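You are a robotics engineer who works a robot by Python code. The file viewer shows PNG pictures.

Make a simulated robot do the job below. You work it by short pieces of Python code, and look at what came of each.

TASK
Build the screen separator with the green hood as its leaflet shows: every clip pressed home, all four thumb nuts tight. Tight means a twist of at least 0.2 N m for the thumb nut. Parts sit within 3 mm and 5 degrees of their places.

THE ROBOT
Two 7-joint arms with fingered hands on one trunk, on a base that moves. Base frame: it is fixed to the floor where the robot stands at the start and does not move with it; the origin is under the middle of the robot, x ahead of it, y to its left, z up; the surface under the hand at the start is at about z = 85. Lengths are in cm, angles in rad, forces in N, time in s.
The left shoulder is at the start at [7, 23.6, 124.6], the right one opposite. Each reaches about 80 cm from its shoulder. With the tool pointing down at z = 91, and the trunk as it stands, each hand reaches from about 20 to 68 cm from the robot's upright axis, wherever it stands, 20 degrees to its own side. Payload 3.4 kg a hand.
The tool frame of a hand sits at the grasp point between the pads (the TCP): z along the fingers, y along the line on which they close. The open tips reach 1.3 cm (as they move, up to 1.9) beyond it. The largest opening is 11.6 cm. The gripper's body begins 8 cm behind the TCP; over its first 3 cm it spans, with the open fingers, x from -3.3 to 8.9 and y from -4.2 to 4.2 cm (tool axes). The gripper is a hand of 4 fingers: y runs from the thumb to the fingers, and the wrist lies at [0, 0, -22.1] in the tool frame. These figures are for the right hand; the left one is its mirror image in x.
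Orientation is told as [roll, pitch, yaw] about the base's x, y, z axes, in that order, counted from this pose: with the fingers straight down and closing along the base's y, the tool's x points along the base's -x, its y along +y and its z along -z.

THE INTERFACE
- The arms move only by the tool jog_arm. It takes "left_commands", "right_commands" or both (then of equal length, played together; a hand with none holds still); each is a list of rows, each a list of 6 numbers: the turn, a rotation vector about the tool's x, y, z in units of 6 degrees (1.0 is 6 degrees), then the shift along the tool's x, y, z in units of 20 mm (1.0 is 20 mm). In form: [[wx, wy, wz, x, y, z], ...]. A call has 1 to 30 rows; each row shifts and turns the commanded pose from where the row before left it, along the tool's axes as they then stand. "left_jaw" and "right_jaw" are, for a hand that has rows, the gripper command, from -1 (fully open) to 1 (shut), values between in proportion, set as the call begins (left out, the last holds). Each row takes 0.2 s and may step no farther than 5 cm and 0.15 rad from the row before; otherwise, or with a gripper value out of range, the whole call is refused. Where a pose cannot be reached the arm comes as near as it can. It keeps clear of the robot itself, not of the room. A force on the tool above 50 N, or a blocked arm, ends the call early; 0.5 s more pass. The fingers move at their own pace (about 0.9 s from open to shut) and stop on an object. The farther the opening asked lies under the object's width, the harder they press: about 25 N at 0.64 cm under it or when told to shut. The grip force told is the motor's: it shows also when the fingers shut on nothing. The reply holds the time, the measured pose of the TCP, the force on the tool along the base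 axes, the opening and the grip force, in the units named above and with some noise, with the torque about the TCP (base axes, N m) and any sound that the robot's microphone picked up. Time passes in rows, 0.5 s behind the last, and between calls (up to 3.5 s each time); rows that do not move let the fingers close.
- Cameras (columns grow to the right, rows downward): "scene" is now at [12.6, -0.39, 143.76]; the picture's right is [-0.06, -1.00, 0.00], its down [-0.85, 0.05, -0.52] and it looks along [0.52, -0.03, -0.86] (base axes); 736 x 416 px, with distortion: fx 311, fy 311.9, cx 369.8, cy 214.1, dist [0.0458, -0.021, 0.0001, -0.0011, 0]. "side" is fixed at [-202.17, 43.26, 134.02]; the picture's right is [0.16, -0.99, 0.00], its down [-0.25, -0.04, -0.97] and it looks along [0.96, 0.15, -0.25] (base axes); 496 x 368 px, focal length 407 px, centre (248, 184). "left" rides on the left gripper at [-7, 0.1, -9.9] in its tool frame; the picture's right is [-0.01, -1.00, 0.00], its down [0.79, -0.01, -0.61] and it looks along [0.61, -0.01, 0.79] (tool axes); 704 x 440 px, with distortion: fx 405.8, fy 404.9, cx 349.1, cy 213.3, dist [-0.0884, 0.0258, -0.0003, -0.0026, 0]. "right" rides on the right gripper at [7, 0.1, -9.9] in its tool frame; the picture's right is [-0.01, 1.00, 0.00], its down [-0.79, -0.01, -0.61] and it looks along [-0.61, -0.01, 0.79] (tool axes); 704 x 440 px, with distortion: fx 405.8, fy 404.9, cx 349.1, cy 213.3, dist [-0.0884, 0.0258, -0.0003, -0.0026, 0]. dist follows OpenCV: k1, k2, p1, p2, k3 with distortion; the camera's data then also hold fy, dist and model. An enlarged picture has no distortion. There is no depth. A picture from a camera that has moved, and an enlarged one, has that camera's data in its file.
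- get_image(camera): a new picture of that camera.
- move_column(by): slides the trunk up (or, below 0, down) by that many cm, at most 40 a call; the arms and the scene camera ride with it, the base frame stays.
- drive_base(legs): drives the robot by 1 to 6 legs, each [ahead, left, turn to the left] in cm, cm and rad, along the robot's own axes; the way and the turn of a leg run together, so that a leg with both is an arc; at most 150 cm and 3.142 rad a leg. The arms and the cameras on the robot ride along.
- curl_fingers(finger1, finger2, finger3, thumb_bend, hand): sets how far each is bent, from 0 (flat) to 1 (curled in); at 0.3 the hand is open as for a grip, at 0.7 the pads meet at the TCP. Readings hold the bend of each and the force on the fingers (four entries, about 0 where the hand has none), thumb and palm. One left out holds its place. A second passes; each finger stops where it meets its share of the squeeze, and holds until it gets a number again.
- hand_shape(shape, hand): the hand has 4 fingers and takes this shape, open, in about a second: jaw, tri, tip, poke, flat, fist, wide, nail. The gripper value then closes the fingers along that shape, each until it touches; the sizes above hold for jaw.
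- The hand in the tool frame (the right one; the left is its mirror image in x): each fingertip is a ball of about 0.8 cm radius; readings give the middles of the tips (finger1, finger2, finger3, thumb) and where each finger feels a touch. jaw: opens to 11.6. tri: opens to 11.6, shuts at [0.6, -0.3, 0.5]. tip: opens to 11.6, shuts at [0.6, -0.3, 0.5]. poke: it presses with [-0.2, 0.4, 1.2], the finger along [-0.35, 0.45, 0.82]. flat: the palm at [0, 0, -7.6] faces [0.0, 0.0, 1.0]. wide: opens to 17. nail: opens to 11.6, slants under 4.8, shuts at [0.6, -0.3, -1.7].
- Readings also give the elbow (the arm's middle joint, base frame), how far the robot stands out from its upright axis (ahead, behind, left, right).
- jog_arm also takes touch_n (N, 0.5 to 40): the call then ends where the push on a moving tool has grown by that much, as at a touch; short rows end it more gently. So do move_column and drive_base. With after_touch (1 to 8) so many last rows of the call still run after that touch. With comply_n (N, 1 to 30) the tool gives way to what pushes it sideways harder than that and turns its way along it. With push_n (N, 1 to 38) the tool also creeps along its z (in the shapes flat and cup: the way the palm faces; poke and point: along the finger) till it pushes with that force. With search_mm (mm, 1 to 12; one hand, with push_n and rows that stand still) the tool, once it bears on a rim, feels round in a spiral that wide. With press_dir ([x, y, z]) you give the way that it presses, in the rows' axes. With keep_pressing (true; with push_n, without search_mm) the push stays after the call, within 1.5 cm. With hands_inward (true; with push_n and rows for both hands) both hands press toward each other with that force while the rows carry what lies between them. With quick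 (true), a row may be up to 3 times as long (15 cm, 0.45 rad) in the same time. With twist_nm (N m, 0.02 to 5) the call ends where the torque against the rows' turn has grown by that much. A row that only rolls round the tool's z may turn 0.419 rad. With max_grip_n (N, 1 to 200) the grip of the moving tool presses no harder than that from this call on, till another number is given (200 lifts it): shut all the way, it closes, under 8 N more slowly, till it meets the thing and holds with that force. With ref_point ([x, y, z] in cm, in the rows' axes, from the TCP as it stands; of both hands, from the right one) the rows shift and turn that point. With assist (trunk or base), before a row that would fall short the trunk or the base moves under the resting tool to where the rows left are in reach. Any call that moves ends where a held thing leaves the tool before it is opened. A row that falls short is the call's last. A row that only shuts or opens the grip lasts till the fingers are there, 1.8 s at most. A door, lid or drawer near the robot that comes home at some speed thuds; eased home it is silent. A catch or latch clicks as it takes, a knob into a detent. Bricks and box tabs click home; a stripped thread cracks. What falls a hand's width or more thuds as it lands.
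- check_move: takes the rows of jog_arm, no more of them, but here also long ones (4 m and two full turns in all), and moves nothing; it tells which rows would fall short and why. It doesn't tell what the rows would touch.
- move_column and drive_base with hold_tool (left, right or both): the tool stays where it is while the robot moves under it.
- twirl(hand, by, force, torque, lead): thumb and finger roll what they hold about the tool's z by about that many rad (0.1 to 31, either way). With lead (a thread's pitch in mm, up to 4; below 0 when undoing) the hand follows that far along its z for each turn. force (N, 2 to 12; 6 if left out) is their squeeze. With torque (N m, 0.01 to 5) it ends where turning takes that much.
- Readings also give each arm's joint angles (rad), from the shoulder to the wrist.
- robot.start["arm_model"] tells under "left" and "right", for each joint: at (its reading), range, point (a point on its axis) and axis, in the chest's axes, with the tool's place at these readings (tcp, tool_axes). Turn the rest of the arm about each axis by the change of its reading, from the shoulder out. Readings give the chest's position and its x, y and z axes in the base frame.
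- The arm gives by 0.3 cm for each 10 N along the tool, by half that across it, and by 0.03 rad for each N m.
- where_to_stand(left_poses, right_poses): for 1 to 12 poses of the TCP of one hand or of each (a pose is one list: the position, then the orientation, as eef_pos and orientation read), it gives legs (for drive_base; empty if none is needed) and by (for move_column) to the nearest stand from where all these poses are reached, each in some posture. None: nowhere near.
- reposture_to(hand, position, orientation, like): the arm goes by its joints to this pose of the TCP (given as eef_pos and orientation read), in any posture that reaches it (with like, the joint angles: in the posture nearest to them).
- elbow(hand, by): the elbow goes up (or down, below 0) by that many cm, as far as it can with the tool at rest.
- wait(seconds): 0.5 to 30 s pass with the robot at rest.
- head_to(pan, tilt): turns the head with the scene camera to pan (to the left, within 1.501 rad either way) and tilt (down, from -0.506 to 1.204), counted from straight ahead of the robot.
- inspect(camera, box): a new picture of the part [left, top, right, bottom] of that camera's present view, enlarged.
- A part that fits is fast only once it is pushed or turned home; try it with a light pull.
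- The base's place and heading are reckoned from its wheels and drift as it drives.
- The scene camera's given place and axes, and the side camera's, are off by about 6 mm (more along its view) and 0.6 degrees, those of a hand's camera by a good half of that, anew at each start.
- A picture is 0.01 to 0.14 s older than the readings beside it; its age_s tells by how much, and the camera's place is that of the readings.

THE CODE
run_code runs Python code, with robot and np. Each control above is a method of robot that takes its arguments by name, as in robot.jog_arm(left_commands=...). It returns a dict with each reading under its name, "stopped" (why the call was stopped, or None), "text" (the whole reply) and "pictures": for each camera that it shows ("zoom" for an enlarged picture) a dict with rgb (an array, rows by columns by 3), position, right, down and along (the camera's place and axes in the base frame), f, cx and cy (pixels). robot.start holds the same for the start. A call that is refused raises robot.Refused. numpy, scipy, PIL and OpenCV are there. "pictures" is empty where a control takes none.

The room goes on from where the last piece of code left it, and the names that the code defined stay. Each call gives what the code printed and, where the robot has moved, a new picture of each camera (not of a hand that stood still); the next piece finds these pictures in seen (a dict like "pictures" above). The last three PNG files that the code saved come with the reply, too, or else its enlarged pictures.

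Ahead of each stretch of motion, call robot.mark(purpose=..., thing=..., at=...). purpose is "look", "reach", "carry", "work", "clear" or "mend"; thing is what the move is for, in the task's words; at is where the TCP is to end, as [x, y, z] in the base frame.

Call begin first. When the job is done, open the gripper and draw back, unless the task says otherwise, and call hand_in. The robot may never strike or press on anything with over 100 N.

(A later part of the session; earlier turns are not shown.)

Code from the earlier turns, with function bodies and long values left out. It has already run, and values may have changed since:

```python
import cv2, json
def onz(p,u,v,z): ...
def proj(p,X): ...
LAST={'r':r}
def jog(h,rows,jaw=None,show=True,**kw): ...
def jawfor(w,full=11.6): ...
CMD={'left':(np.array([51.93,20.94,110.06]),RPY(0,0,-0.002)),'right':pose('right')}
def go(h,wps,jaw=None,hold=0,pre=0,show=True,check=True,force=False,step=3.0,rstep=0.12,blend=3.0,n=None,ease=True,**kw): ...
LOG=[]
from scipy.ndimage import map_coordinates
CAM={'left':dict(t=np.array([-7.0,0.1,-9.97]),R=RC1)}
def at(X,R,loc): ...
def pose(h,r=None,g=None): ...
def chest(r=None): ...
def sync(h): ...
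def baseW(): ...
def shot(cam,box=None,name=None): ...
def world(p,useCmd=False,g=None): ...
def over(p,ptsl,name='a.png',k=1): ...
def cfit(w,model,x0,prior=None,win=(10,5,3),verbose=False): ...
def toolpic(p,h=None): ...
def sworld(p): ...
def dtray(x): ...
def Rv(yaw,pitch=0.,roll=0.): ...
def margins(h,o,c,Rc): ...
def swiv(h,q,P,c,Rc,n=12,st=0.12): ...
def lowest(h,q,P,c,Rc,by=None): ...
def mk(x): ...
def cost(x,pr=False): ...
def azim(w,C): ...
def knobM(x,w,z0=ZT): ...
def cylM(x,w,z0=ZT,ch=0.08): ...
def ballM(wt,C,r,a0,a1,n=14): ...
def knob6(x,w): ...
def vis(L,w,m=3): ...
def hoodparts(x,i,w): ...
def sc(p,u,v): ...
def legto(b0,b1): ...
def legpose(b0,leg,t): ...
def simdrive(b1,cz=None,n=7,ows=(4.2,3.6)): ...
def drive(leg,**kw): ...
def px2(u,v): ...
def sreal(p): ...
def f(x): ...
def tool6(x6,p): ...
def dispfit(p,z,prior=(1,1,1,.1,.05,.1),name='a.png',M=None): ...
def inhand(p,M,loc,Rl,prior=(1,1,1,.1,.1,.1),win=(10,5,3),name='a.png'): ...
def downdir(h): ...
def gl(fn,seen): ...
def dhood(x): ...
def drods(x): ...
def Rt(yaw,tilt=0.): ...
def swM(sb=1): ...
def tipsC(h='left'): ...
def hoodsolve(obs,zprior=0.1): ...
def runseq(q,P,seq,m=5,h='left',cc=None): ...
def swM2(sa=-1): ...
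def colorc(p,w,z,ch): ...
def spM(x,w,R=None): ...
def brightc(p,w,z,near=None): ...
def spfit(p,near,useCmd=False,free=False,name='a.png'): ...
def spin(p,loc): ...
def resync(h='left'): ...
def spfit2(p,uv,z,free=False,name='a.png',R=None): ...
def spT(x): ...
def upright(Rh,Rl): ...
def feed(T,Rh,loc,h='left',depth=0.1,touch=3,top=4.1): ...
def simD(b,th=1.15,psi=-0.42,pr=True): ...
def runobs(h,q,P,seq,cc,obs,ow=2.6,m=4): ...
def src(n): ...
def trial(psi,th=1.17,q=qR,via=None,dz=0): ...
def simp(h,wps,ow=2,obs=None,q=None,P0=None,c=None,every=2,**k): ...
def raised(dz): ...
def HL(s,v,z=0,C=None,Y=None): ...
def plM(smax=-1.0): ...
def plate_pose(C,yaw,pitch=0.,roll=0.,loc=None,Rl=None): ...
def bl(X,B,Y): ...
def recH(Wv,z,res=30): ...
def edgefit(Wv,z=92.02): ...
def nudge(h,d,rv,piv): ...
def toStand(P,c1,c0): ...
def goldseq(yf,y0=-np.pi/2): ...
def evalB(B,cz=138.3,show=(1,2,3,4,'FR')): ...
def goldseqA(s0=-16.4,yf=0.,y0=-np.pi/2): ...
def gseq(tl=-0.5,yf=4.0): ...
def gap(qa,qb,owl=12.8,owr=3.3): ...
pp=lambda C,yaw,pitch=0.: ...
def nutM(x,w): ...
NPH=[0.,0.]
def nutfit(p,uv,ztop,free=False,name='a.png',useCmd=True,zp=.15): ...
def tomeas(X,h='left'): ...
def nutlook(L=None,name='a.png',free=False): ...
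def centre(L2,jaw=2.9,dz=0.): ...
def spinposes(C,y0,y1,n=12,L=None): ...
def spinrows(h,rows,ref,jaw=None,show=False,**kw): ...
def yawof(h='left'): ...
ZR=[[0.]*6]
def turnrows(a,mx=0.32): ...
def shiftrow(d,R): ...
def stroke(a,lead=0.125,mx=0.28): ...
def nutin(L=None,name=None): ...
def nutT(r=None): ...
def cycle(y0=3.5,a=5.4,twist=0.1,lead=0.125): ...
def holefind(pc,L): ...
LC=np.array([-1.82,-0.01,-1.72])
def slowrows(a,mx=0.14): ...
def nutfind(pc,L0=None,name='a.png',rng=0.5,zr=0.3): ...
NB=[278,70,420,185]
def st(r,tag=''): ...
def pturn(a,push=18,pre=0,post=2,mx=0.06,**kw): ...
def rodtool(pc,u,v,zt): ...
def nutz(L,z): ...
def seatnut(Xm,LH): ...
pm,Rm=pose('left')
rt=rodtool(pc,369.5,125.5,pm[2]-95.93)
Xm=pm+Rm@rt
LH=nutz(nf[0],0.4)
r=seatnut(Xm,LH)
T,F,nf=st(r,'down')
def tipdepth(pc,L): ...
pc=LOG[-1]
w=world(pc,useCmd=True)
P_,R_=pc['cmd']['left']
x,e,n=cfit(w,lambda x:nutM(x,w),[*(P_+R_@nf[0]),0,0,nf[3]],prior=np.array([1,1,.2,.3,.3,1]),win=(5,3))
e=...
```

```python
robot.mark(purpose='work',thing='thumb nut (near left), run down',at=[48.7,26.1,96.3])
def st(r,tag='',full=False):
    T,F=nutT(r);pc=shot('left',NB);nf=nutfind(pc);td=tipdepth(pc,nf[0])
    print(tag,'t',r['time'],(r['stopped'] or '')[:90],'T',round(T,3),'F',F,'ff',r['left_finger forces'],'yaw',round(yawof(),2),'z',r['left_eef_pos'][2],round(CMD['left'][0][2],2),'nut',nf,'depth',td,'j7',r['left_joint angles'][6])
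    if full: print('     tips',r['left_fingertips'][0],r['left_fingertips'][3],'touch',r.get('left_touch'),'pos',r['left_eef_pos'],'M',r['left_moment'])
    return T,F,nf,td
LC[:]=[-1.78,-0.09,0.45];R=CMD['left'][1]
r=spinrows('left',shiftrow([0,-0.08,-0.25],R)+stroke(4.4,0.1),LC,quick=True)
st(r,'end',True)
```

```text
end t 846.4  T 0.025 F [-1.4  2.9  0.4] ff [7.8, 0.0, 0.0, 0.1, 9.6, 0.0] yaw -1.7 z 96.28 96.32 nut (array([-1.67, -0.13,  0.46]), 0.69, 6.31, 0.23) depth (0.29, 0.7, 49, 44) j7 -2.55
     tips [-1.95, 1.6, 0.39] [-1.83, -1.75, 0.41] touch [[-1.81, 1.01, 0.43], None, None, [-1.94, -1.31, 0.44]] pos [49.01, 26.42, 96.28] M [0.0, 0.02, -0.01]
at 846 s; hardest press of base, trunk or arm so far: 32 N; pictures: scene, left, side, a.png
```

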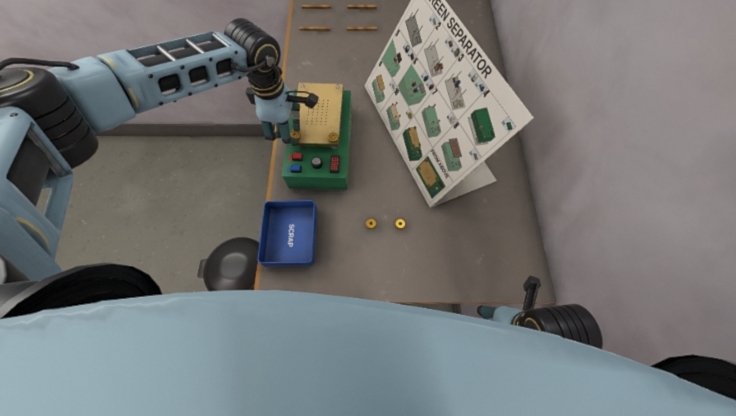

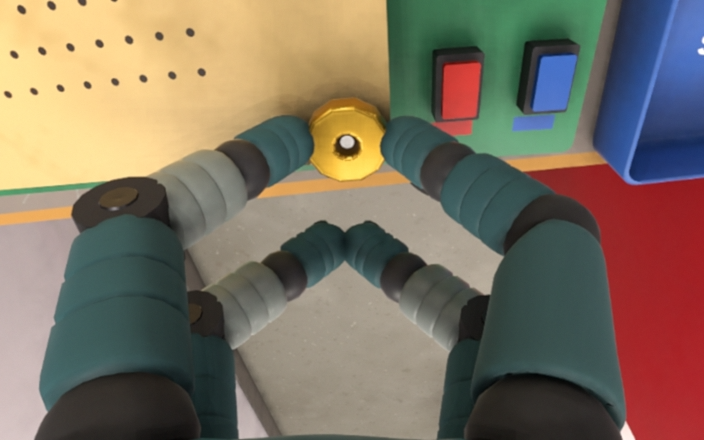

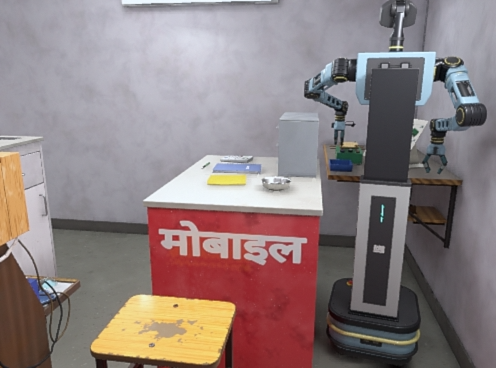

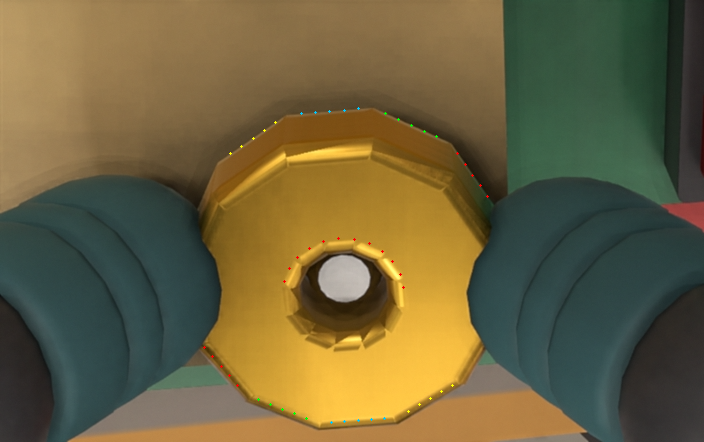

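```python
def back(y0=3.7,ow=3.4):
    yw=yawof();yw=yw+2*np.pi if yw<-2.3 else yw
    r=spinrows('left',ZR+turnrows(-(y0-yw),0.38),LC,jaw=jawfor(ow),quick=True)
    assert not r['stopped'],r['stopped']
    return st(r,'open')
def fwd(nf,td,a=5.4,pw=1.6):
    R=CMD['left'][1];zt=max(0.33,0.6-td[0]);d=nf[0]-np.array([LC[0],LC[1],zt]);assert np.abs(d).max()<0.45,d
    d=d*[0.8,0.8,0.5];d[2]=min(d[2],0.06)
    r=spinrows('left',shiftrow(R@d,R)+ZR+stroke(a,0.0),LC,jaw=jawfor(pw),quick=True)
    return st(r,'end')
LC[:]=[-1.85,0.0,0.45]
T,F,nf,td=back()
```

```text
open t 851.0  T 0.014 F [-0.1  0.8  0.3] ff [0.0, 0.0, 0.0, 0.1, 0.0, 0.0] yaw -2.58 z 96.52 96.33 nut (array([-1.76, -0.24,  0.38]), 0.47, 6.29, 0.23) depth (0.44, 0.7, 49, 38) j7 2.763
at 851 s; hardest press of base, trunk or arm so far: 32 N; pictures: scene, left, side, a.png
```

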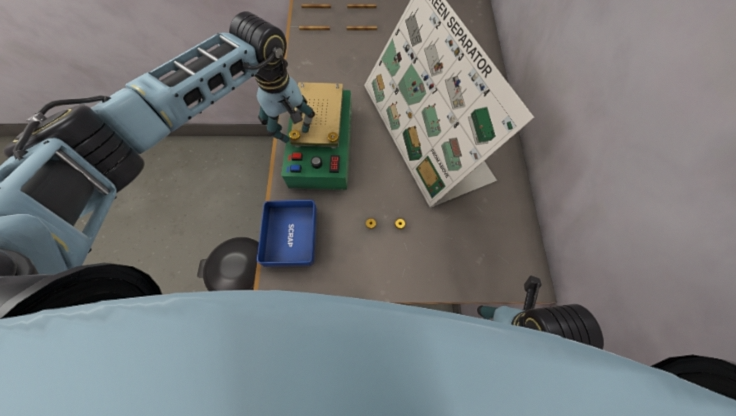

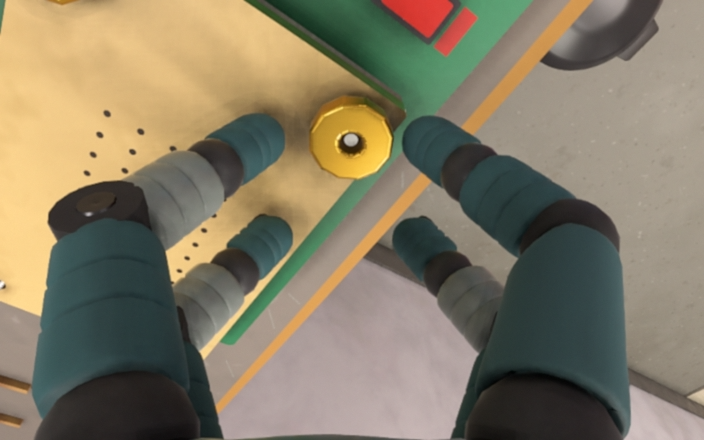

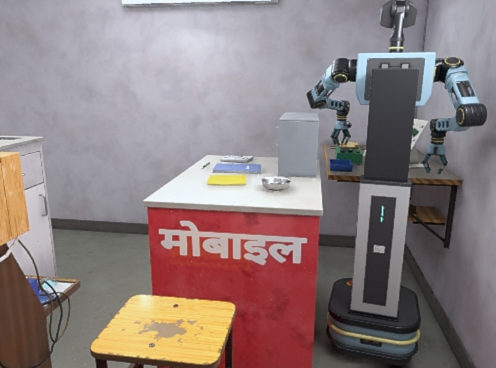

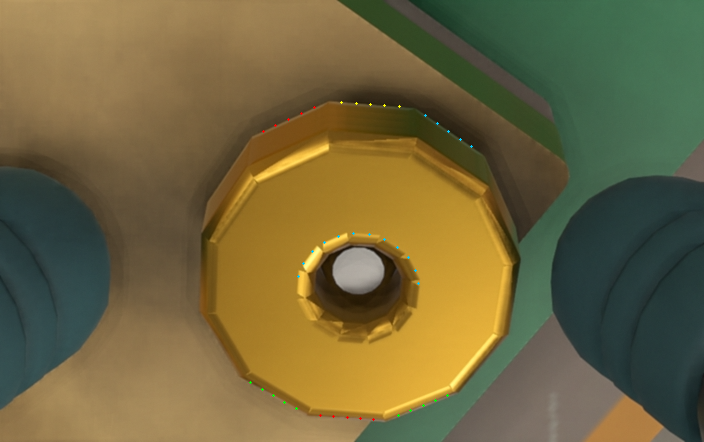

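```python
def tipdepth(pc,L,name=None):
    q=toolpic(pc,'left');th=np.linspace(0,2*np.pi,25)[:-1];circ=lambda C,r:np.array(C)+r*np.c_[np.cos(th),np.sin(th),0*th]
    im=cv2.GaussianBlur(np.asarray(pc['rgb']).astype(np.float32),(0,0),1.2)
    def edge(C,r,sel):
        a=proj(q,circ(C,r-0.022))[sel];b=proj(q,circ(C,r+0.022))[sel]
        f=lambda u:np.stack([map_coordinates(im[...,k],[u[:,1],u[:,0]],order=1,mode='nearest') for k in range(3)],-1)
        return f(a),f(b)
    best=(-1e9,0,0)
    for dz in np.arange(-0.3,0.7,0.01):
        for dy in (-0.02,0,0.02):
            a,b=edge(L+[0,dy,dz],0.192,np.cos(th)>-0.6);s=np.sqrt(np.clip((a-b)[:,2],0,60)).mean()
            if s>best[0]: best=(s,dz,dy)
    if name: over(pc,[proj(q,circ(L+[0,best[2],best[1]],0.192)),proj(q,circ(L,0.46))],name)
    return round(best[1],2),round(float(best[0]),1)
for i in list(range(380,401))+list(range(len(LOG)-3,len(LOG))):
    p=LOG[i]
    if p['cam']=='left' and (p['r']['left_opening']>2.5 or i>401):
        L0=[-1.85,0,p['r']['left_eef_pos'][2]-(95.8 if i<402 else 96.05)]
        n_=nutfind(p,L0=L0,name=None);print(i,p['r']['time'],n_,tipdepth(p,n_[0],'a.png' if i==400 else 'b.png' if i==len(LOG)-2 else 'c.png'))
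```

```text
380 795.4 (array([-1.8 , -0.03,  1.06]), 0.29, 6.15, 0.45) (np.float64(0.0), 7.7)
381 797.5 (array([-1.73, -0.1 ,  1.01]), 0.26, 5.6, 0.45) (np.float64(-0.03), 7.7)
382 798.4 (array([-1.82,  0.1 ,  0.43]), 0.21, 5.45, 0.45) (np.float64(-0.03), 7.4)
385 804.3 (array([-1.86, -0.01,  0.83]), 0.32, 5.69, 0.1) (np.float64(-0.03), 7.6)
386 805.7 (array([-1.88,  0.08,  0.44]), 0.11, 5.98, 0.1) (np.float64(-0.02), 7.5)
387 807.0 (array([-1.97, -0.02,  0.39]), 0.15, 5.96, 0.1) (np.float64(-0.05), 7.3)
388 808.4 (array([-1.9 , -0.04,  0.36]), 0.12, 6.01, 0.1) (np.float64(-0.05), 7.4)
391 814.3 (array([-1.87,  0.04,  0.67]), 0.16, 6.05, 0.08) (np.float64(-0.02), 7.6)
400 822.6 (array([-1.93, -0.04,  1.09]), 0.55, 6.18, -0.02) (np.float64(-0.01), 7.7)
408 842.2 (array([-1.73, -0.11,  0.47]), 0.61, 5.52, 0.32) (np.float64(0.4), 7.6)
409 846.4 (array([-1.75, -0.13,  0.26]), 0.37, 6.29, 0.23) (np.float64(0.24), 7.7)
410 851.0 (array([-1.69, -0.23,  0.55]), 1.27, 6.15, 0.22) (np.float64(0.24), 7.7)
at 851 s; hardest press of base, trunk or arm so far: 32 N; pictures: a.png, b.png, c.png
```

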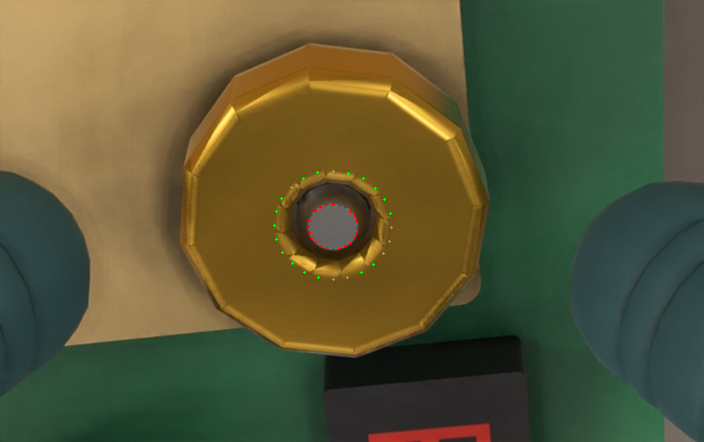

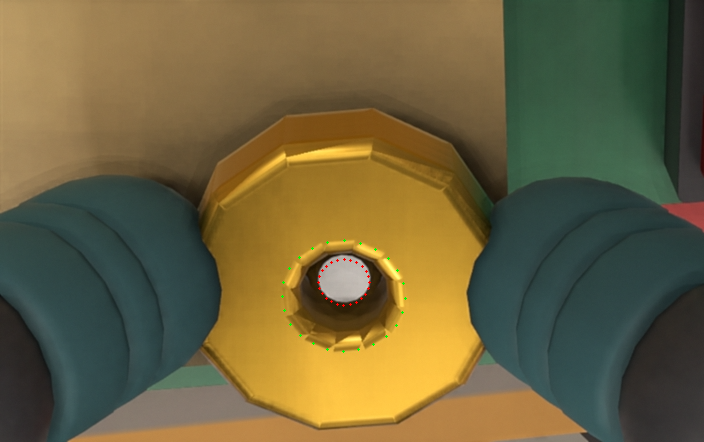

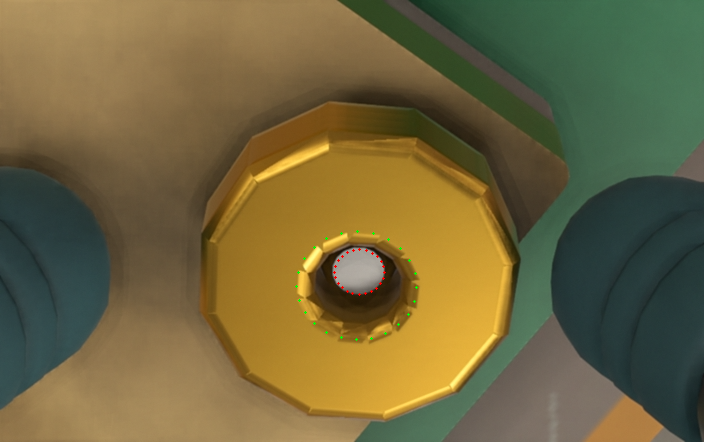

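```python
def tipdepth(pc,L,name=None):
    q=toolpic(pc,'left');th=np.linspace(0,2*np.pi,25)[:-1];circ=lambda C,r:np.array(C)+r*np.c_[np.cos(th),np.sin(th),0*th]
    im=cv2.GaussianBlur(np.asarray(pc['rgb'])[...,2].astype(np.float32),(0,0),1.2);sel=np.cos(th)>-0.8
    f=lambda C,r:map_coordinates(im,proj(q,circ(C,r))[sel].T[::-1],order=1,mode='nearest')
    best=max((np.sqrt(np.clip(f(L+[0,dy,dz],0.172)-f(L+[0,dy,dz],0.212),0,None)).mean(),dz,dy) for dz in np.arange(-0.3,0.7,0.01) for dy in(-0.02,0,0.02))
    if name: over(pc,[proj(q,circ(L+[0,best[2],best[1]],0.192)),proj(q,circ(L,0.46))],name)
    return round(float(best[1]),2),round(float(best[0]),1)
print([tipdepth(LOG[i],nutfind(LOG[i],L0=[-1.85,0,LOG[i]['r']['left_eef_pos'][2]-95.8],name=None)[0]) for i in(380,386,388,391,400)])
print([tipdepth(LOG[i],nutfind(LOG[i],name=None)[0]) for i in(408,409,410)])
def fwd(nf,a=5.4,pw=1.6,dz=0.):
    R=CMD['left'][1];L=nutz(nf[0],float(np.clip(nf[0][2],0.25,0.9)));d=L-LC;d[2]=0;assert np.abs(d).max()<0.45,d
    d=d*0.7;d[2]=dz
    r=spinrows('left',shiftrow(R@d,R)+ZR+stroke(a,0.0),LC,jaw=jawfor(pw),quick=True)
    return st(r,'end')
T,F,nf,td=fwd(nf)
assert np.abs(F).max()<6
T,F,nf,td=back()
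```

```text
[(-0.02, 8.3), (-0.02, 7.4), (-0.04, 7.1), (-0.03, 7.6), (-0.02, 7.9)]
[(0.39, 7.7), (0.23, 11.2), (0.3, 10.2)]
end t 856.3  T 0.049 F [-0.7 -1.5 -0.8] ff [7.2, 0.1, 0.0, 0.0, 7.7, 0.0] yaw -1.7 z 96.27 96.32 nut (array([-1.75, -0.09,  0.53]), 0.61, 6.27, 0.12) depth (0.15, 10.9) j7 -2.538
open t 861.0  T 0.021 F [ 0.2  0.8 -0.3] ff [0.1, 0.0, 0.0, 0.0, 0.0, 0.0] yaw -2.58 z 96.35 96.33 nut (array([-1.88, -0.06,  0.33]), 0.7, 6.22, 0.13) depth (0.2, 11.5) j7 2.752
at 861 s; hardest press of base, trunk or arm so far: 32 N; pictures: scene, side, a.png
```

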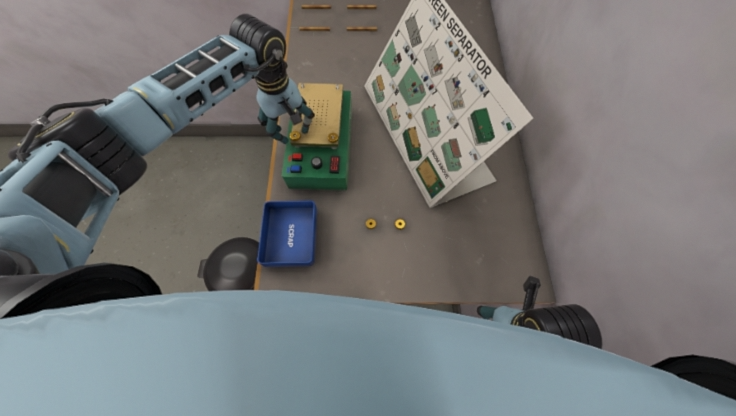

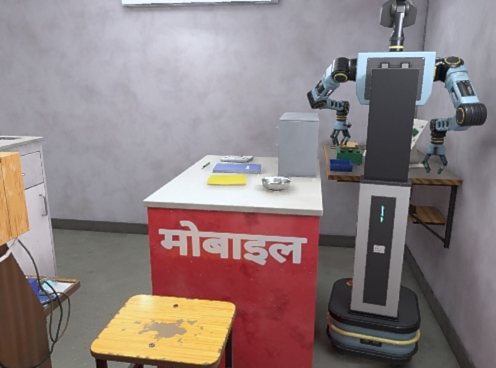

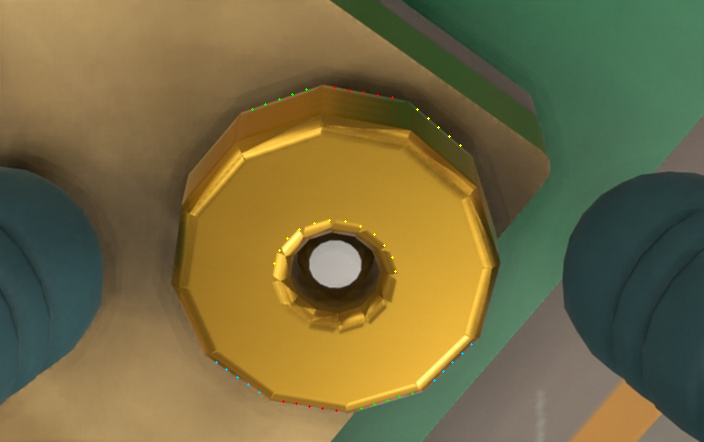

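```python
T,F,nf,td=fwd(nf,dz=-0.03)
assert np.abs(F).max()<6
T,F,nf,td=back()
```

```text
end t 866.8  T 0.024 F [-2.6 -1.3  0.1] ff [8.2, 0.1, 0.0, 0.0, 10.6, 0.1] yaw -1.7 z 96.39 96.35 nut (array([-1.86, -0.09,  0.46]), 0.35, 6.32, 0.41) depth (0.1, 11.7) j7 -2.546
open t 871.5  T 0.011 F [0.7 0.5 0. ] ff [0.2, 0.0, 0.0, 0.0, 0.0, 0.1] yaw -2.58 z 96.49 96.36 nut (array([-1.83,  0.09,  0.52]), 0.28, 6.25, 0.41) depth (0.11, 11.1) j7 2.758
at 871 s; hardest press of base, trunk or arm so far: 32 N; pictures: scene, side, a.png
```

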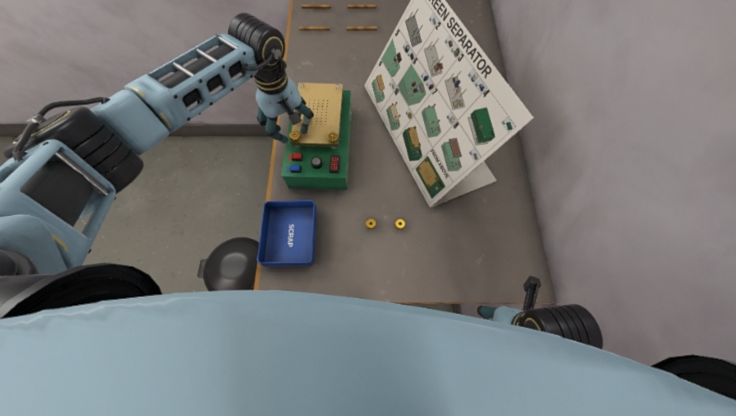

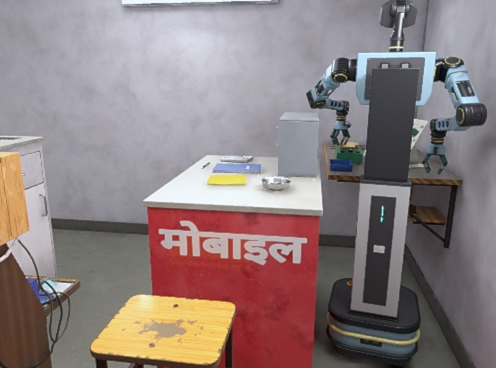

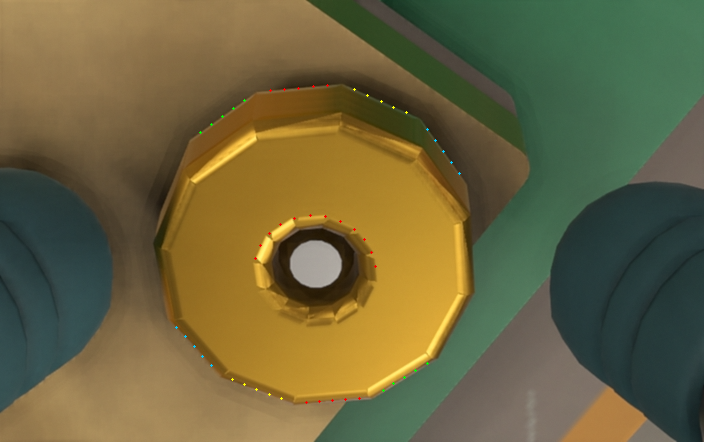

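```python
T,F,nf,td=fwd(nf)
assert np.abs(F).max()<6 and T<0.09
T,F,nf,td=back()
```

```text
end t 877.5  T -0.0 F [-0.6 -0.6  5.3] ff [4.7, 0.1, 0.0, 0.0, 6.3, 0.0] yaw -1.7 z 96.48 96.35 nut (array([-1.85, -0.09,  0.73]), 0.34, 6.29, 0.18) depth (0.03, 11.3) j7 -2.541
open t 882.6  T -0.029 F [0.2 0.2 1. ] ff [0.0, 0.1, 0.0, 0.0, 0.1, 0.1] yaw -2.58 z 96.35 96.36 nut (array([-2.03,  0.  ,  0.41]), 0.5, 6.27, 0.19) depth (0.04, 11.2) j7 2.74
at 883 s; hardest press of base, trunk or arm so far: 32 N; pictures: scene, side, a.png
```

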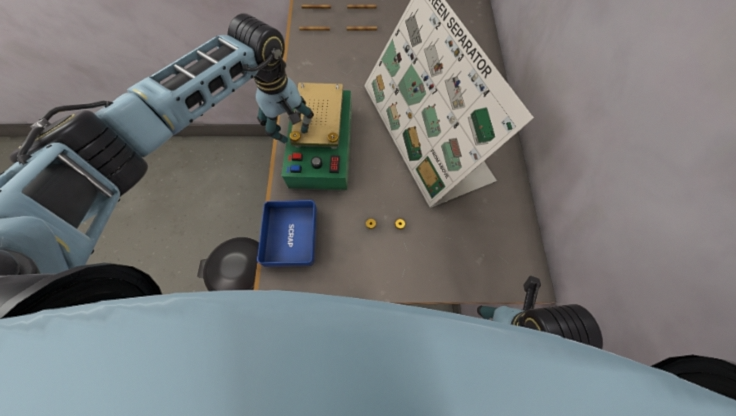

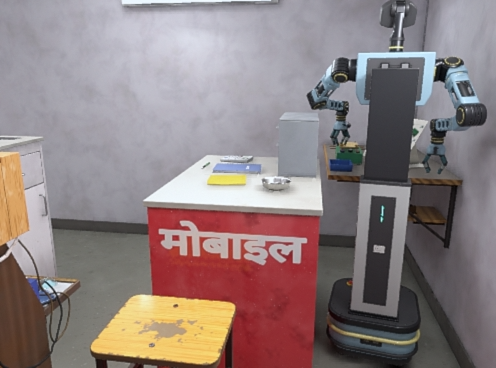

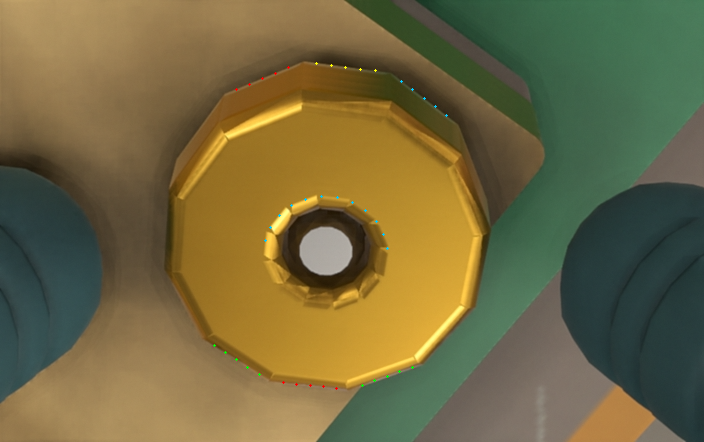

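```python
robot.mark(purpose='work',thing='thumb nut (near left), tighten',at=[46.5,24.6,96.6])
def firm(nf,ztop):
    R=CMD['left'][1];zt=LAST['r']['left_eef_pos'][2]-ztop;L=nutz(nf[0],zt);d=(L-np.array([-1.87,0,0.7]))*[0.8,0.8,1];print('shift',d);assert np.abs(d).max()<0.45
    r=spinrows('left',shiftrow(R@d,R)+ZR*4,LC,jaw=1,max_grip_n=36)
    T,F,nf,td=st(r,'firm',True);LC[:]=nutz(nf[0],0.85);return T,F,nf,td
T,F,nf,td=firm(nf,95.85)
assert np.hypot(F[0],F[1])<5
r=pturn(3.6,14,pre=1,post=0,mx=0.13,twist_nm=0.17)
T,F,nf,td=st(r,'turn',True);print(r['stopped'])
```

```text
shift [-0.09  0.   -0.2 ]
firm t 884.2  T -0.025 F [ 1.8 -0.5  1.1] ff [6.6, 0.1, 0.0, 0.1, 6.0, 0.0] yaw -2.58 z 96.46 96.56 nut (array([-1.91, -0.02,  0.62]), 0.62, 6.12, 0.17) depth (0.04, 10.7) j7 2.745
     tips [-1.87, 1.63, 0.37] [-1.84, -1.81, 0.35] touch [[-2.03, 1.24, 0.64], None, None, [-1.82, -1.28, 0.61]] pos [50.18, 25.7, 96.46] M [-0.02, 0.0, 0.0]
turn t 890.6  T 0.01 F [-6.3  2.2 15.5] ff [29.8, 0.1, 0.0, 0.1, 23.0, 0.0] yaw 0.1 z 96.69 96.0 nut (array([-1.91, -0.13,  0.86]), 0.29, 5.42, 0.16) depth (-0.01, 7.2) j7 -0.648
     tips [-1.92, 1.12, 0.25] [-1.9, -1.36, 0.18] touch [[-2.02, 1.12, 1.02], None, None, [-1.69, -1.25, 1.11]] pos [46.62, 24.56, 96.69] M [0.06, -0.21, 0.06]
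None
at 891 s; hardest press of base, trunk or arm so far: 32 N; pictures: scene, left, side, a.png
```

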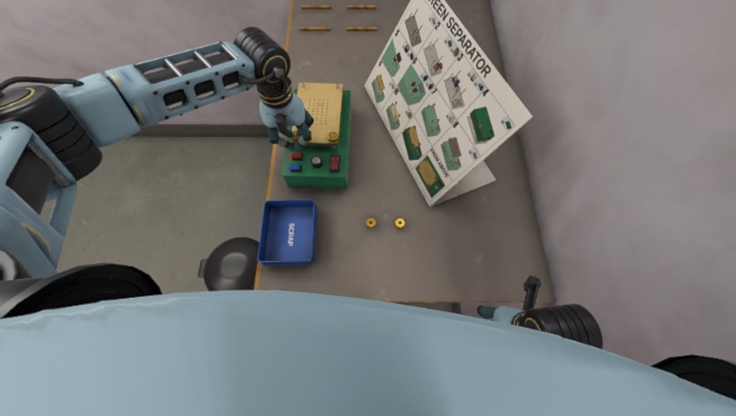

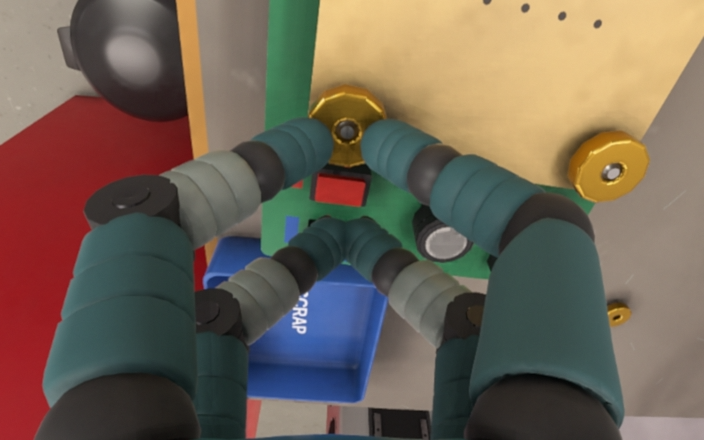

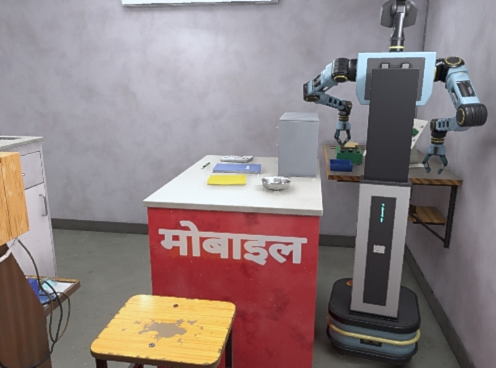

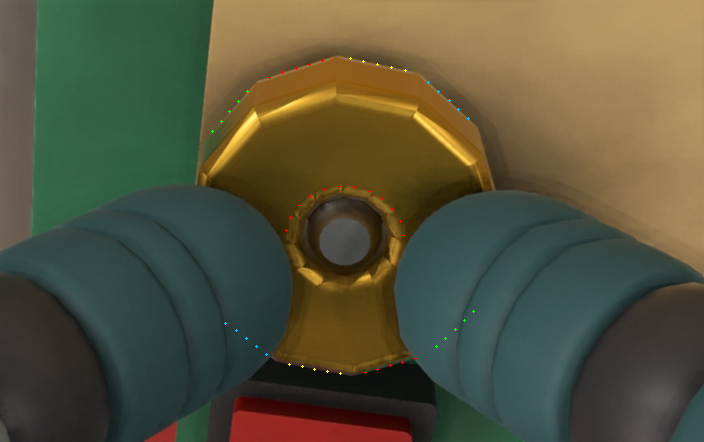

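```python
def pturn(a,push=18,pre=0,post=2,mx=0.06,F=None,**kw):
    first=shiftrow(np.array([F[0],F[1],0])*0.018,CMD['left'][1]) if F is not None else []
    r=jog('left',first+ZR*pre+slowrows(a,mx)+ZR*post,None,False,push_n=push,ref_point=[float(v) for v in LC],**kw);sync('left');return r
LC[:]=nutz(nf[0],0.85)
r=pturn(1.9,16,post=0,mx=0.12,F=F,twist_nm=0.2)
T,F,nf,td=st(r,'turn',True);print(r['stopped'])
```

```text
turn t 898.5  T 0.089 F [-1.5  3.9 18. ] ff [26.4, 0.0, 0.0, 0.0, 31.5, 0.1] yaw -1.8 z 96.7 95.84 nut (array([-1.92, -0.16,  0.93]), 0.88, 5.54, -0.07) depth (-0.07, 10.8) j7 -2.656
     tips [-1.85, 1.01, 0.19] [-1.9, -1.36, 0.18] touch [[-2.1, 1.13, 1.08], None, None, [-1.81, -1.38, 0.98]] pos [49.24, 26.61, 96.7] M [-0.24, 0.17, 0.04]
None
at 899 s; hardest press of base, trunk or arm so far: 32 N; pictures: scene, left, side, a.png
```

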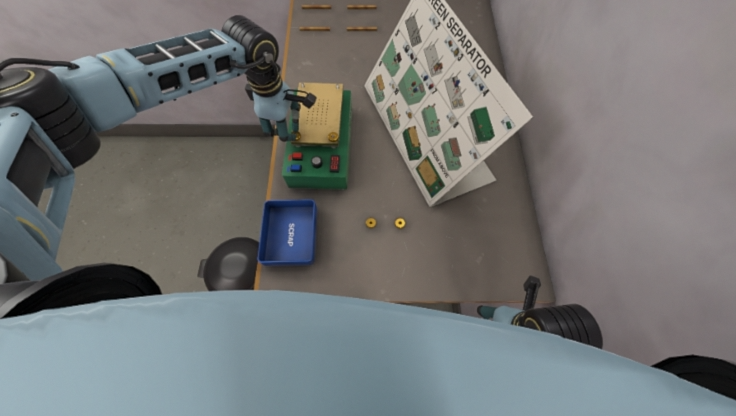

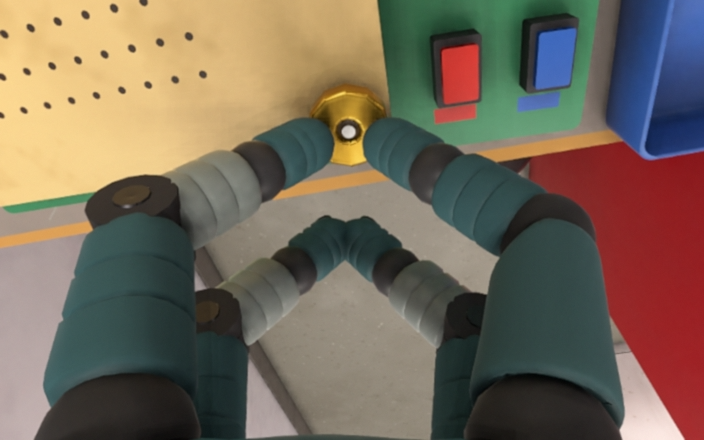

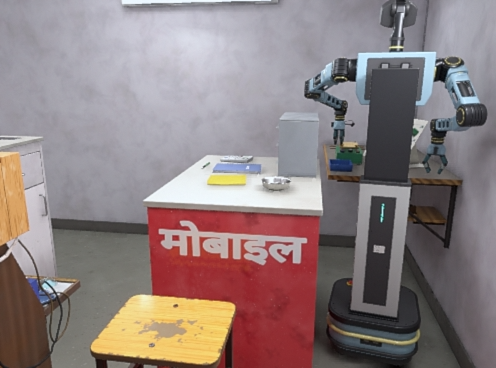

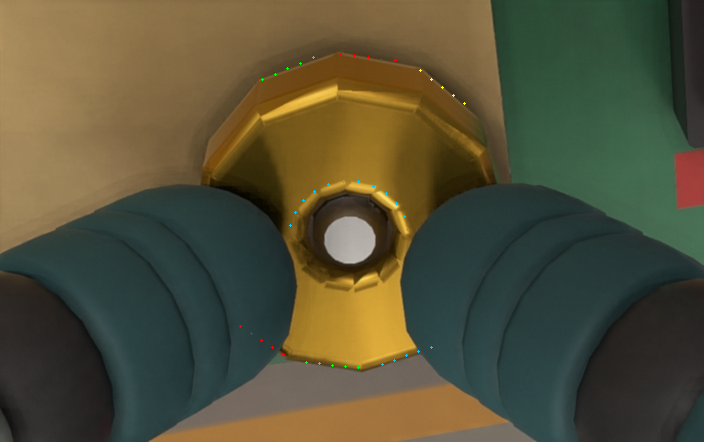

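```python
r=pturn(0.26,17,post=0,mx=0.07,F=F*0.7,twist_nm=0.25)
T,F,nf,td=st(r,'turn',True);print(r['stopped'])
```

```text
turn t 900.1  T 0.138 F [-1.5  2.3 15.7] ff [27.1, 0.0, 0.1, 0.0, 31.2, 0.1] yaw -2.06 z 96.6 95.85 nut (array([-1.94, -0.18,  0.93]), 0.6, 5.63, 0.15) depth (-0.07, 10.4) j7 -2.93
     tips [-1.85, 1.01, 0.19] [-1.9, -1.36, 0.18] touch [[-2.08, 1.02, 1.12], None, None, [-1.81, -1.38, 1.02]] pos [49.73, 26.46, 96.6] M [-0.2, 0.23, 0.09]
None
at 900 s; hardest press of base, trunk or arm so far: 32 N; pictures: scene, left, side, a.png
```

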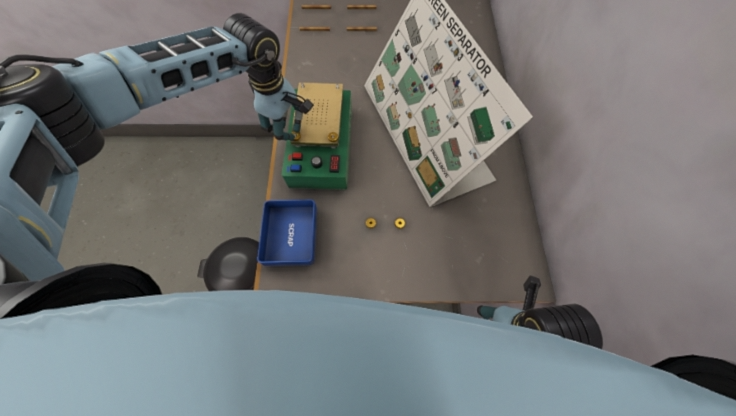

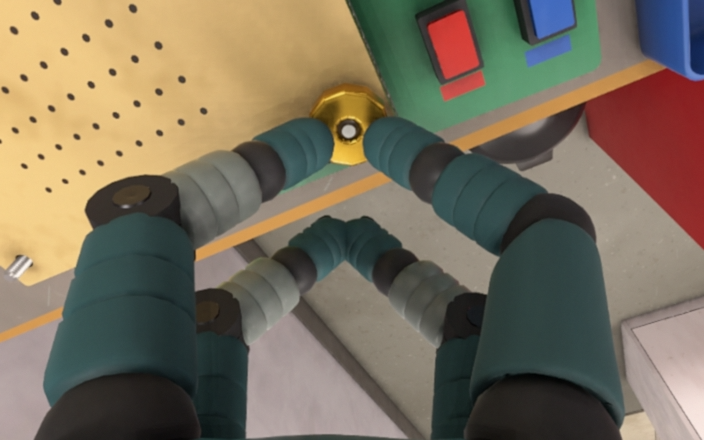

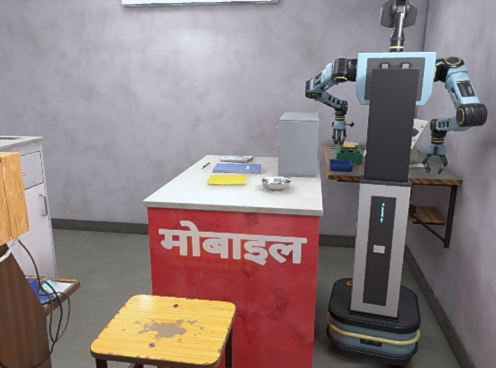

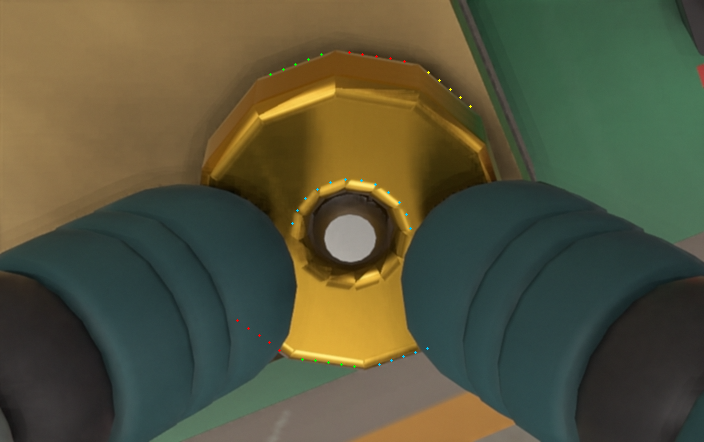

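```python
def release(a,ow=3.1):
    R=CMD['left'][1];up=96.56+ZOFF-CMD['left'][0][2];LC[:]=[-1.88,-0.04,0.7]
    r=spinrows('left',shiftrow([0,0,up],R)+ZR+(turnrows(-a,0.38) if a else []),LC,jaw=jawfor(ow),quick=True)
    return st(r,'open')
def firm(nf,ztop):
    R=CMD['left'][1];zt=LAST['r']['left_eef_pos'][2]-ztop;L=nutz(nf[0],zt);d=(L-np.array([-1.87,0,0.7]))*[0.8,0.8,1];print('shift',d);assert np.abs(d).max()<0.45
    r=spinrows('left',shiftrow(R@d,R)+ZR*5,LC,jaw=1,max_grip_n=36)
    T,F,nf,td=st(r,'firm',True);LC[:]=nutz(nf[0],0.85);return T,F,nf,td
ZOFF=0.
T,F,nf,td=release(1.86)
T,F,nf,td=firm(nf,95.8)
```

```text
open t 902.2  T -0.009 F [0.  0.5 0.1] ff [0.0, 0.0, 0.1, 0.0, 0.0, 0.0] yaw -0.2 z 96.6 96.55 nut (array([-1.52, -0.11,  0.87]), 0.36, 6.19, 0.13) depth (-0.05, 7.9) j7 -0.965
shift [ 0.25 -0.09  0.1 ]
firm t 904.1  T -0.067 F [ 0.  -0.7  5. ] ff [22.0, 0.1, 0.0, 0.0, 23.4, 0.1] yaw -0.2 z 96.66 96.45 nut (array([-1.79, -0.03,  0.91]), 0.46, 5.49, 0.16) depth (-0.05, 7.8) j7 -0.96
     tips [-1.9, 1.15, 0.18] [-1.86, -1.15, 0.23] touch [[-1.5, 1.14, 1.07], None, None, [-2.2, -1.14, 1.14]] pos [46.76, 25.04, 96.66] M [0.0, -0.11, -0.08]
at 904 s; hardest press of base, trunk or arm so far: 32 N; pictures: scene, left, side, a.png
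```

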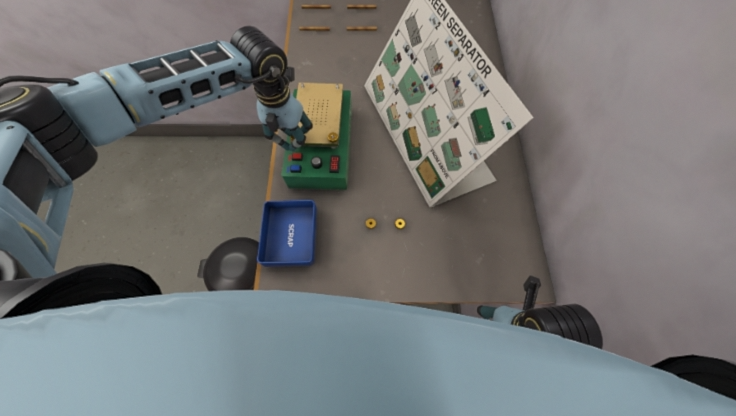

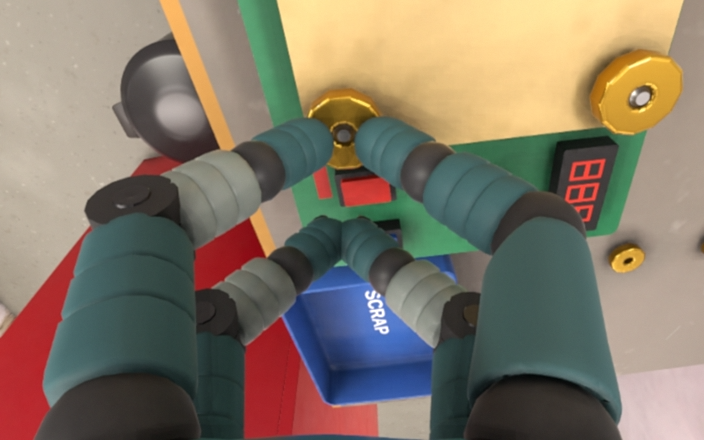

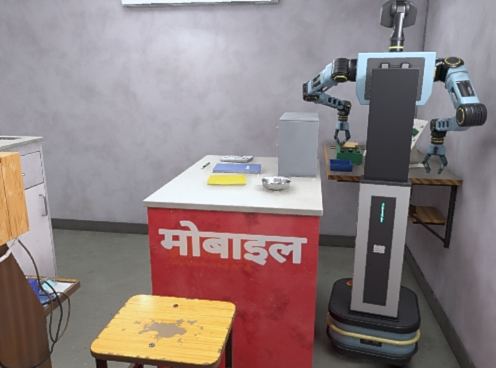

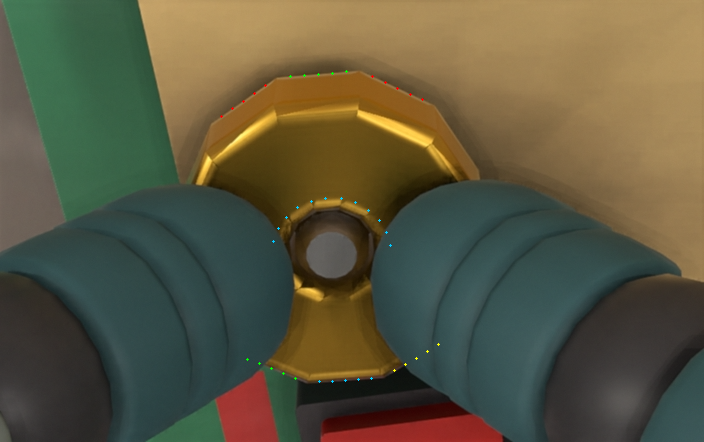

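```python
r=pturn(0.75,17,pre=2,post=0,mx=0.08,twist_nm=0.38)
T,F,nf,td=st(r,'turn',True);print(r['stopped'])
```

```text
turn t 907.7  T 0.317 F [-0.7  2.2 16.6] ff [32.2, 0.0, 0.1, 0.1, 27.7, 0.1] yaw -0.95 z 96.55 95.81 nut (array([-1.74, -0.03,  1.06]), 0.4, 5.27, -0.02) depth (-0.11, 9.6) j7 -1.731
     tips [-1.9, 1.15, 0.18] [-1.86, -1.15, 0.23] touch [[-2.1, 1.13, 1.15], None, None, [-2.16, -0.97, 1.07]] pos [47.48, 26.16, 96.55] M [-0.18, -0.2, 0.33]
None
at 908 s; hardest press of base, trunk or arm so far: 32 N; pictures: scene, left, side, a.png
```

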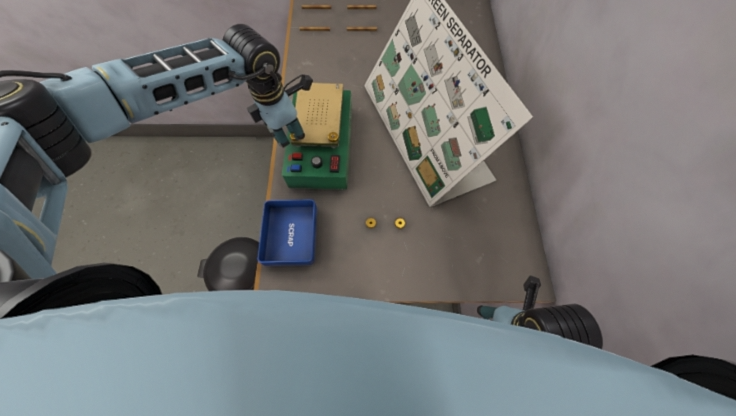

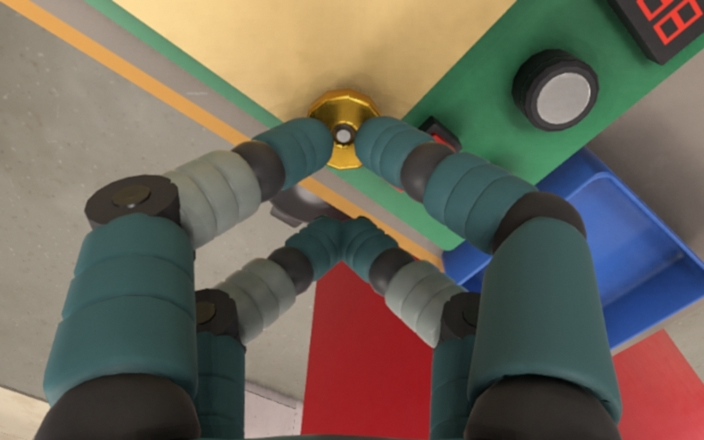

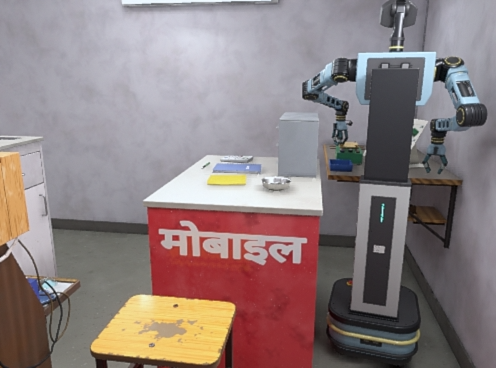

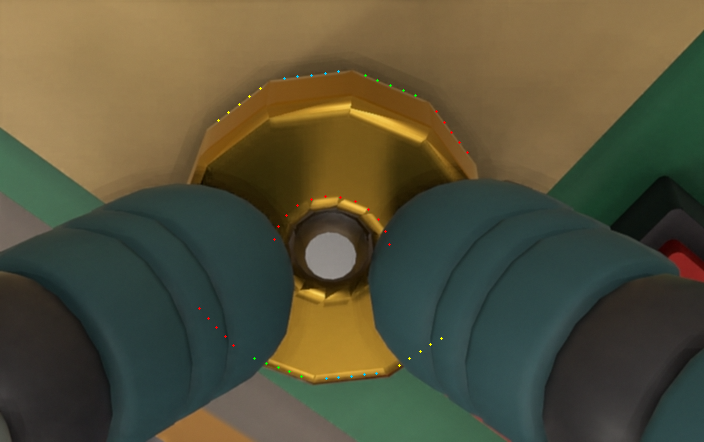

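```python
robot.mark(purpose='clear',thing='thumb nut (near left)',at=[47.1,26.0,97.0])
ZOFF=0.3
T,F,nf,td=release(0,3.6)
NLW=tomeas(CMD['left'][0]+CMD['left'][1]@nf[0]);print('NL',NLW,baseW(),chest())
ps=shot('scene',[280,70,360,130],'b.png');ws=sworld(ps)
b0=baseW()
for dd in (9,):
    b1=np.array([b0[0]+dd*np.cos(b0[2]),b0[1]+dd*np.sin(b0[2]),b0[2]]);simdrive(b1,n=3)
```

```text
open t 908.7  T -0.001 F [-0.4  0.7 -0.2] ff [0.0, 0.0, 0.1, 0.0, 0.1, 0.0] yaw -0.95 z 97.02 96.86 nut (array([-1.82, -0.02,  1.27]), 0.35, 6.17, 0.01) depth (-0.06, 10.2) j7 -1.738
NL [48.15 24.68 95.76] [-7.14  7.64 -0.15] (array([ -7.3 ,   7.72, 138.04]), array([[ 0.99,  0.15,  0.  ],
       [-0.15,  0.99,  0.  ],
       [-0.  , -0.  ,  1.  ]]))
leg [ 9. -0.  0.]
[-7.14  7.64 -0.15]  | left [47. 26. 97.] hood:3.7tip rods:1.8tip knob:3.8tip | right [  6.  -18.   90.6] wall:6.2elb bench:4.9tip table:5.4tip
[-2.69  6.95 -0.15]  | left [51.5 25.3 97. ] hood:3.7tip rods:0.6tip knob:6.5tip | right [ 10.4 -18.6  90.6] wall:5.5elb bench:3.8tip gold:5.0tip table:4.4tip
[ 1.76  6.27 -0.15]  | left [55.9 24.6 97. ] hood:3.7tip rods:3.0j2 | right [ 14.9 -19.3  90.6] wall:4.8elb bench:3.6tip gold:3.8tip table:4.2tip
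at 909 s; hardest press of base, trunk or arm so far: 32 N; pictures: scene, left, side, a.png, b.png
```

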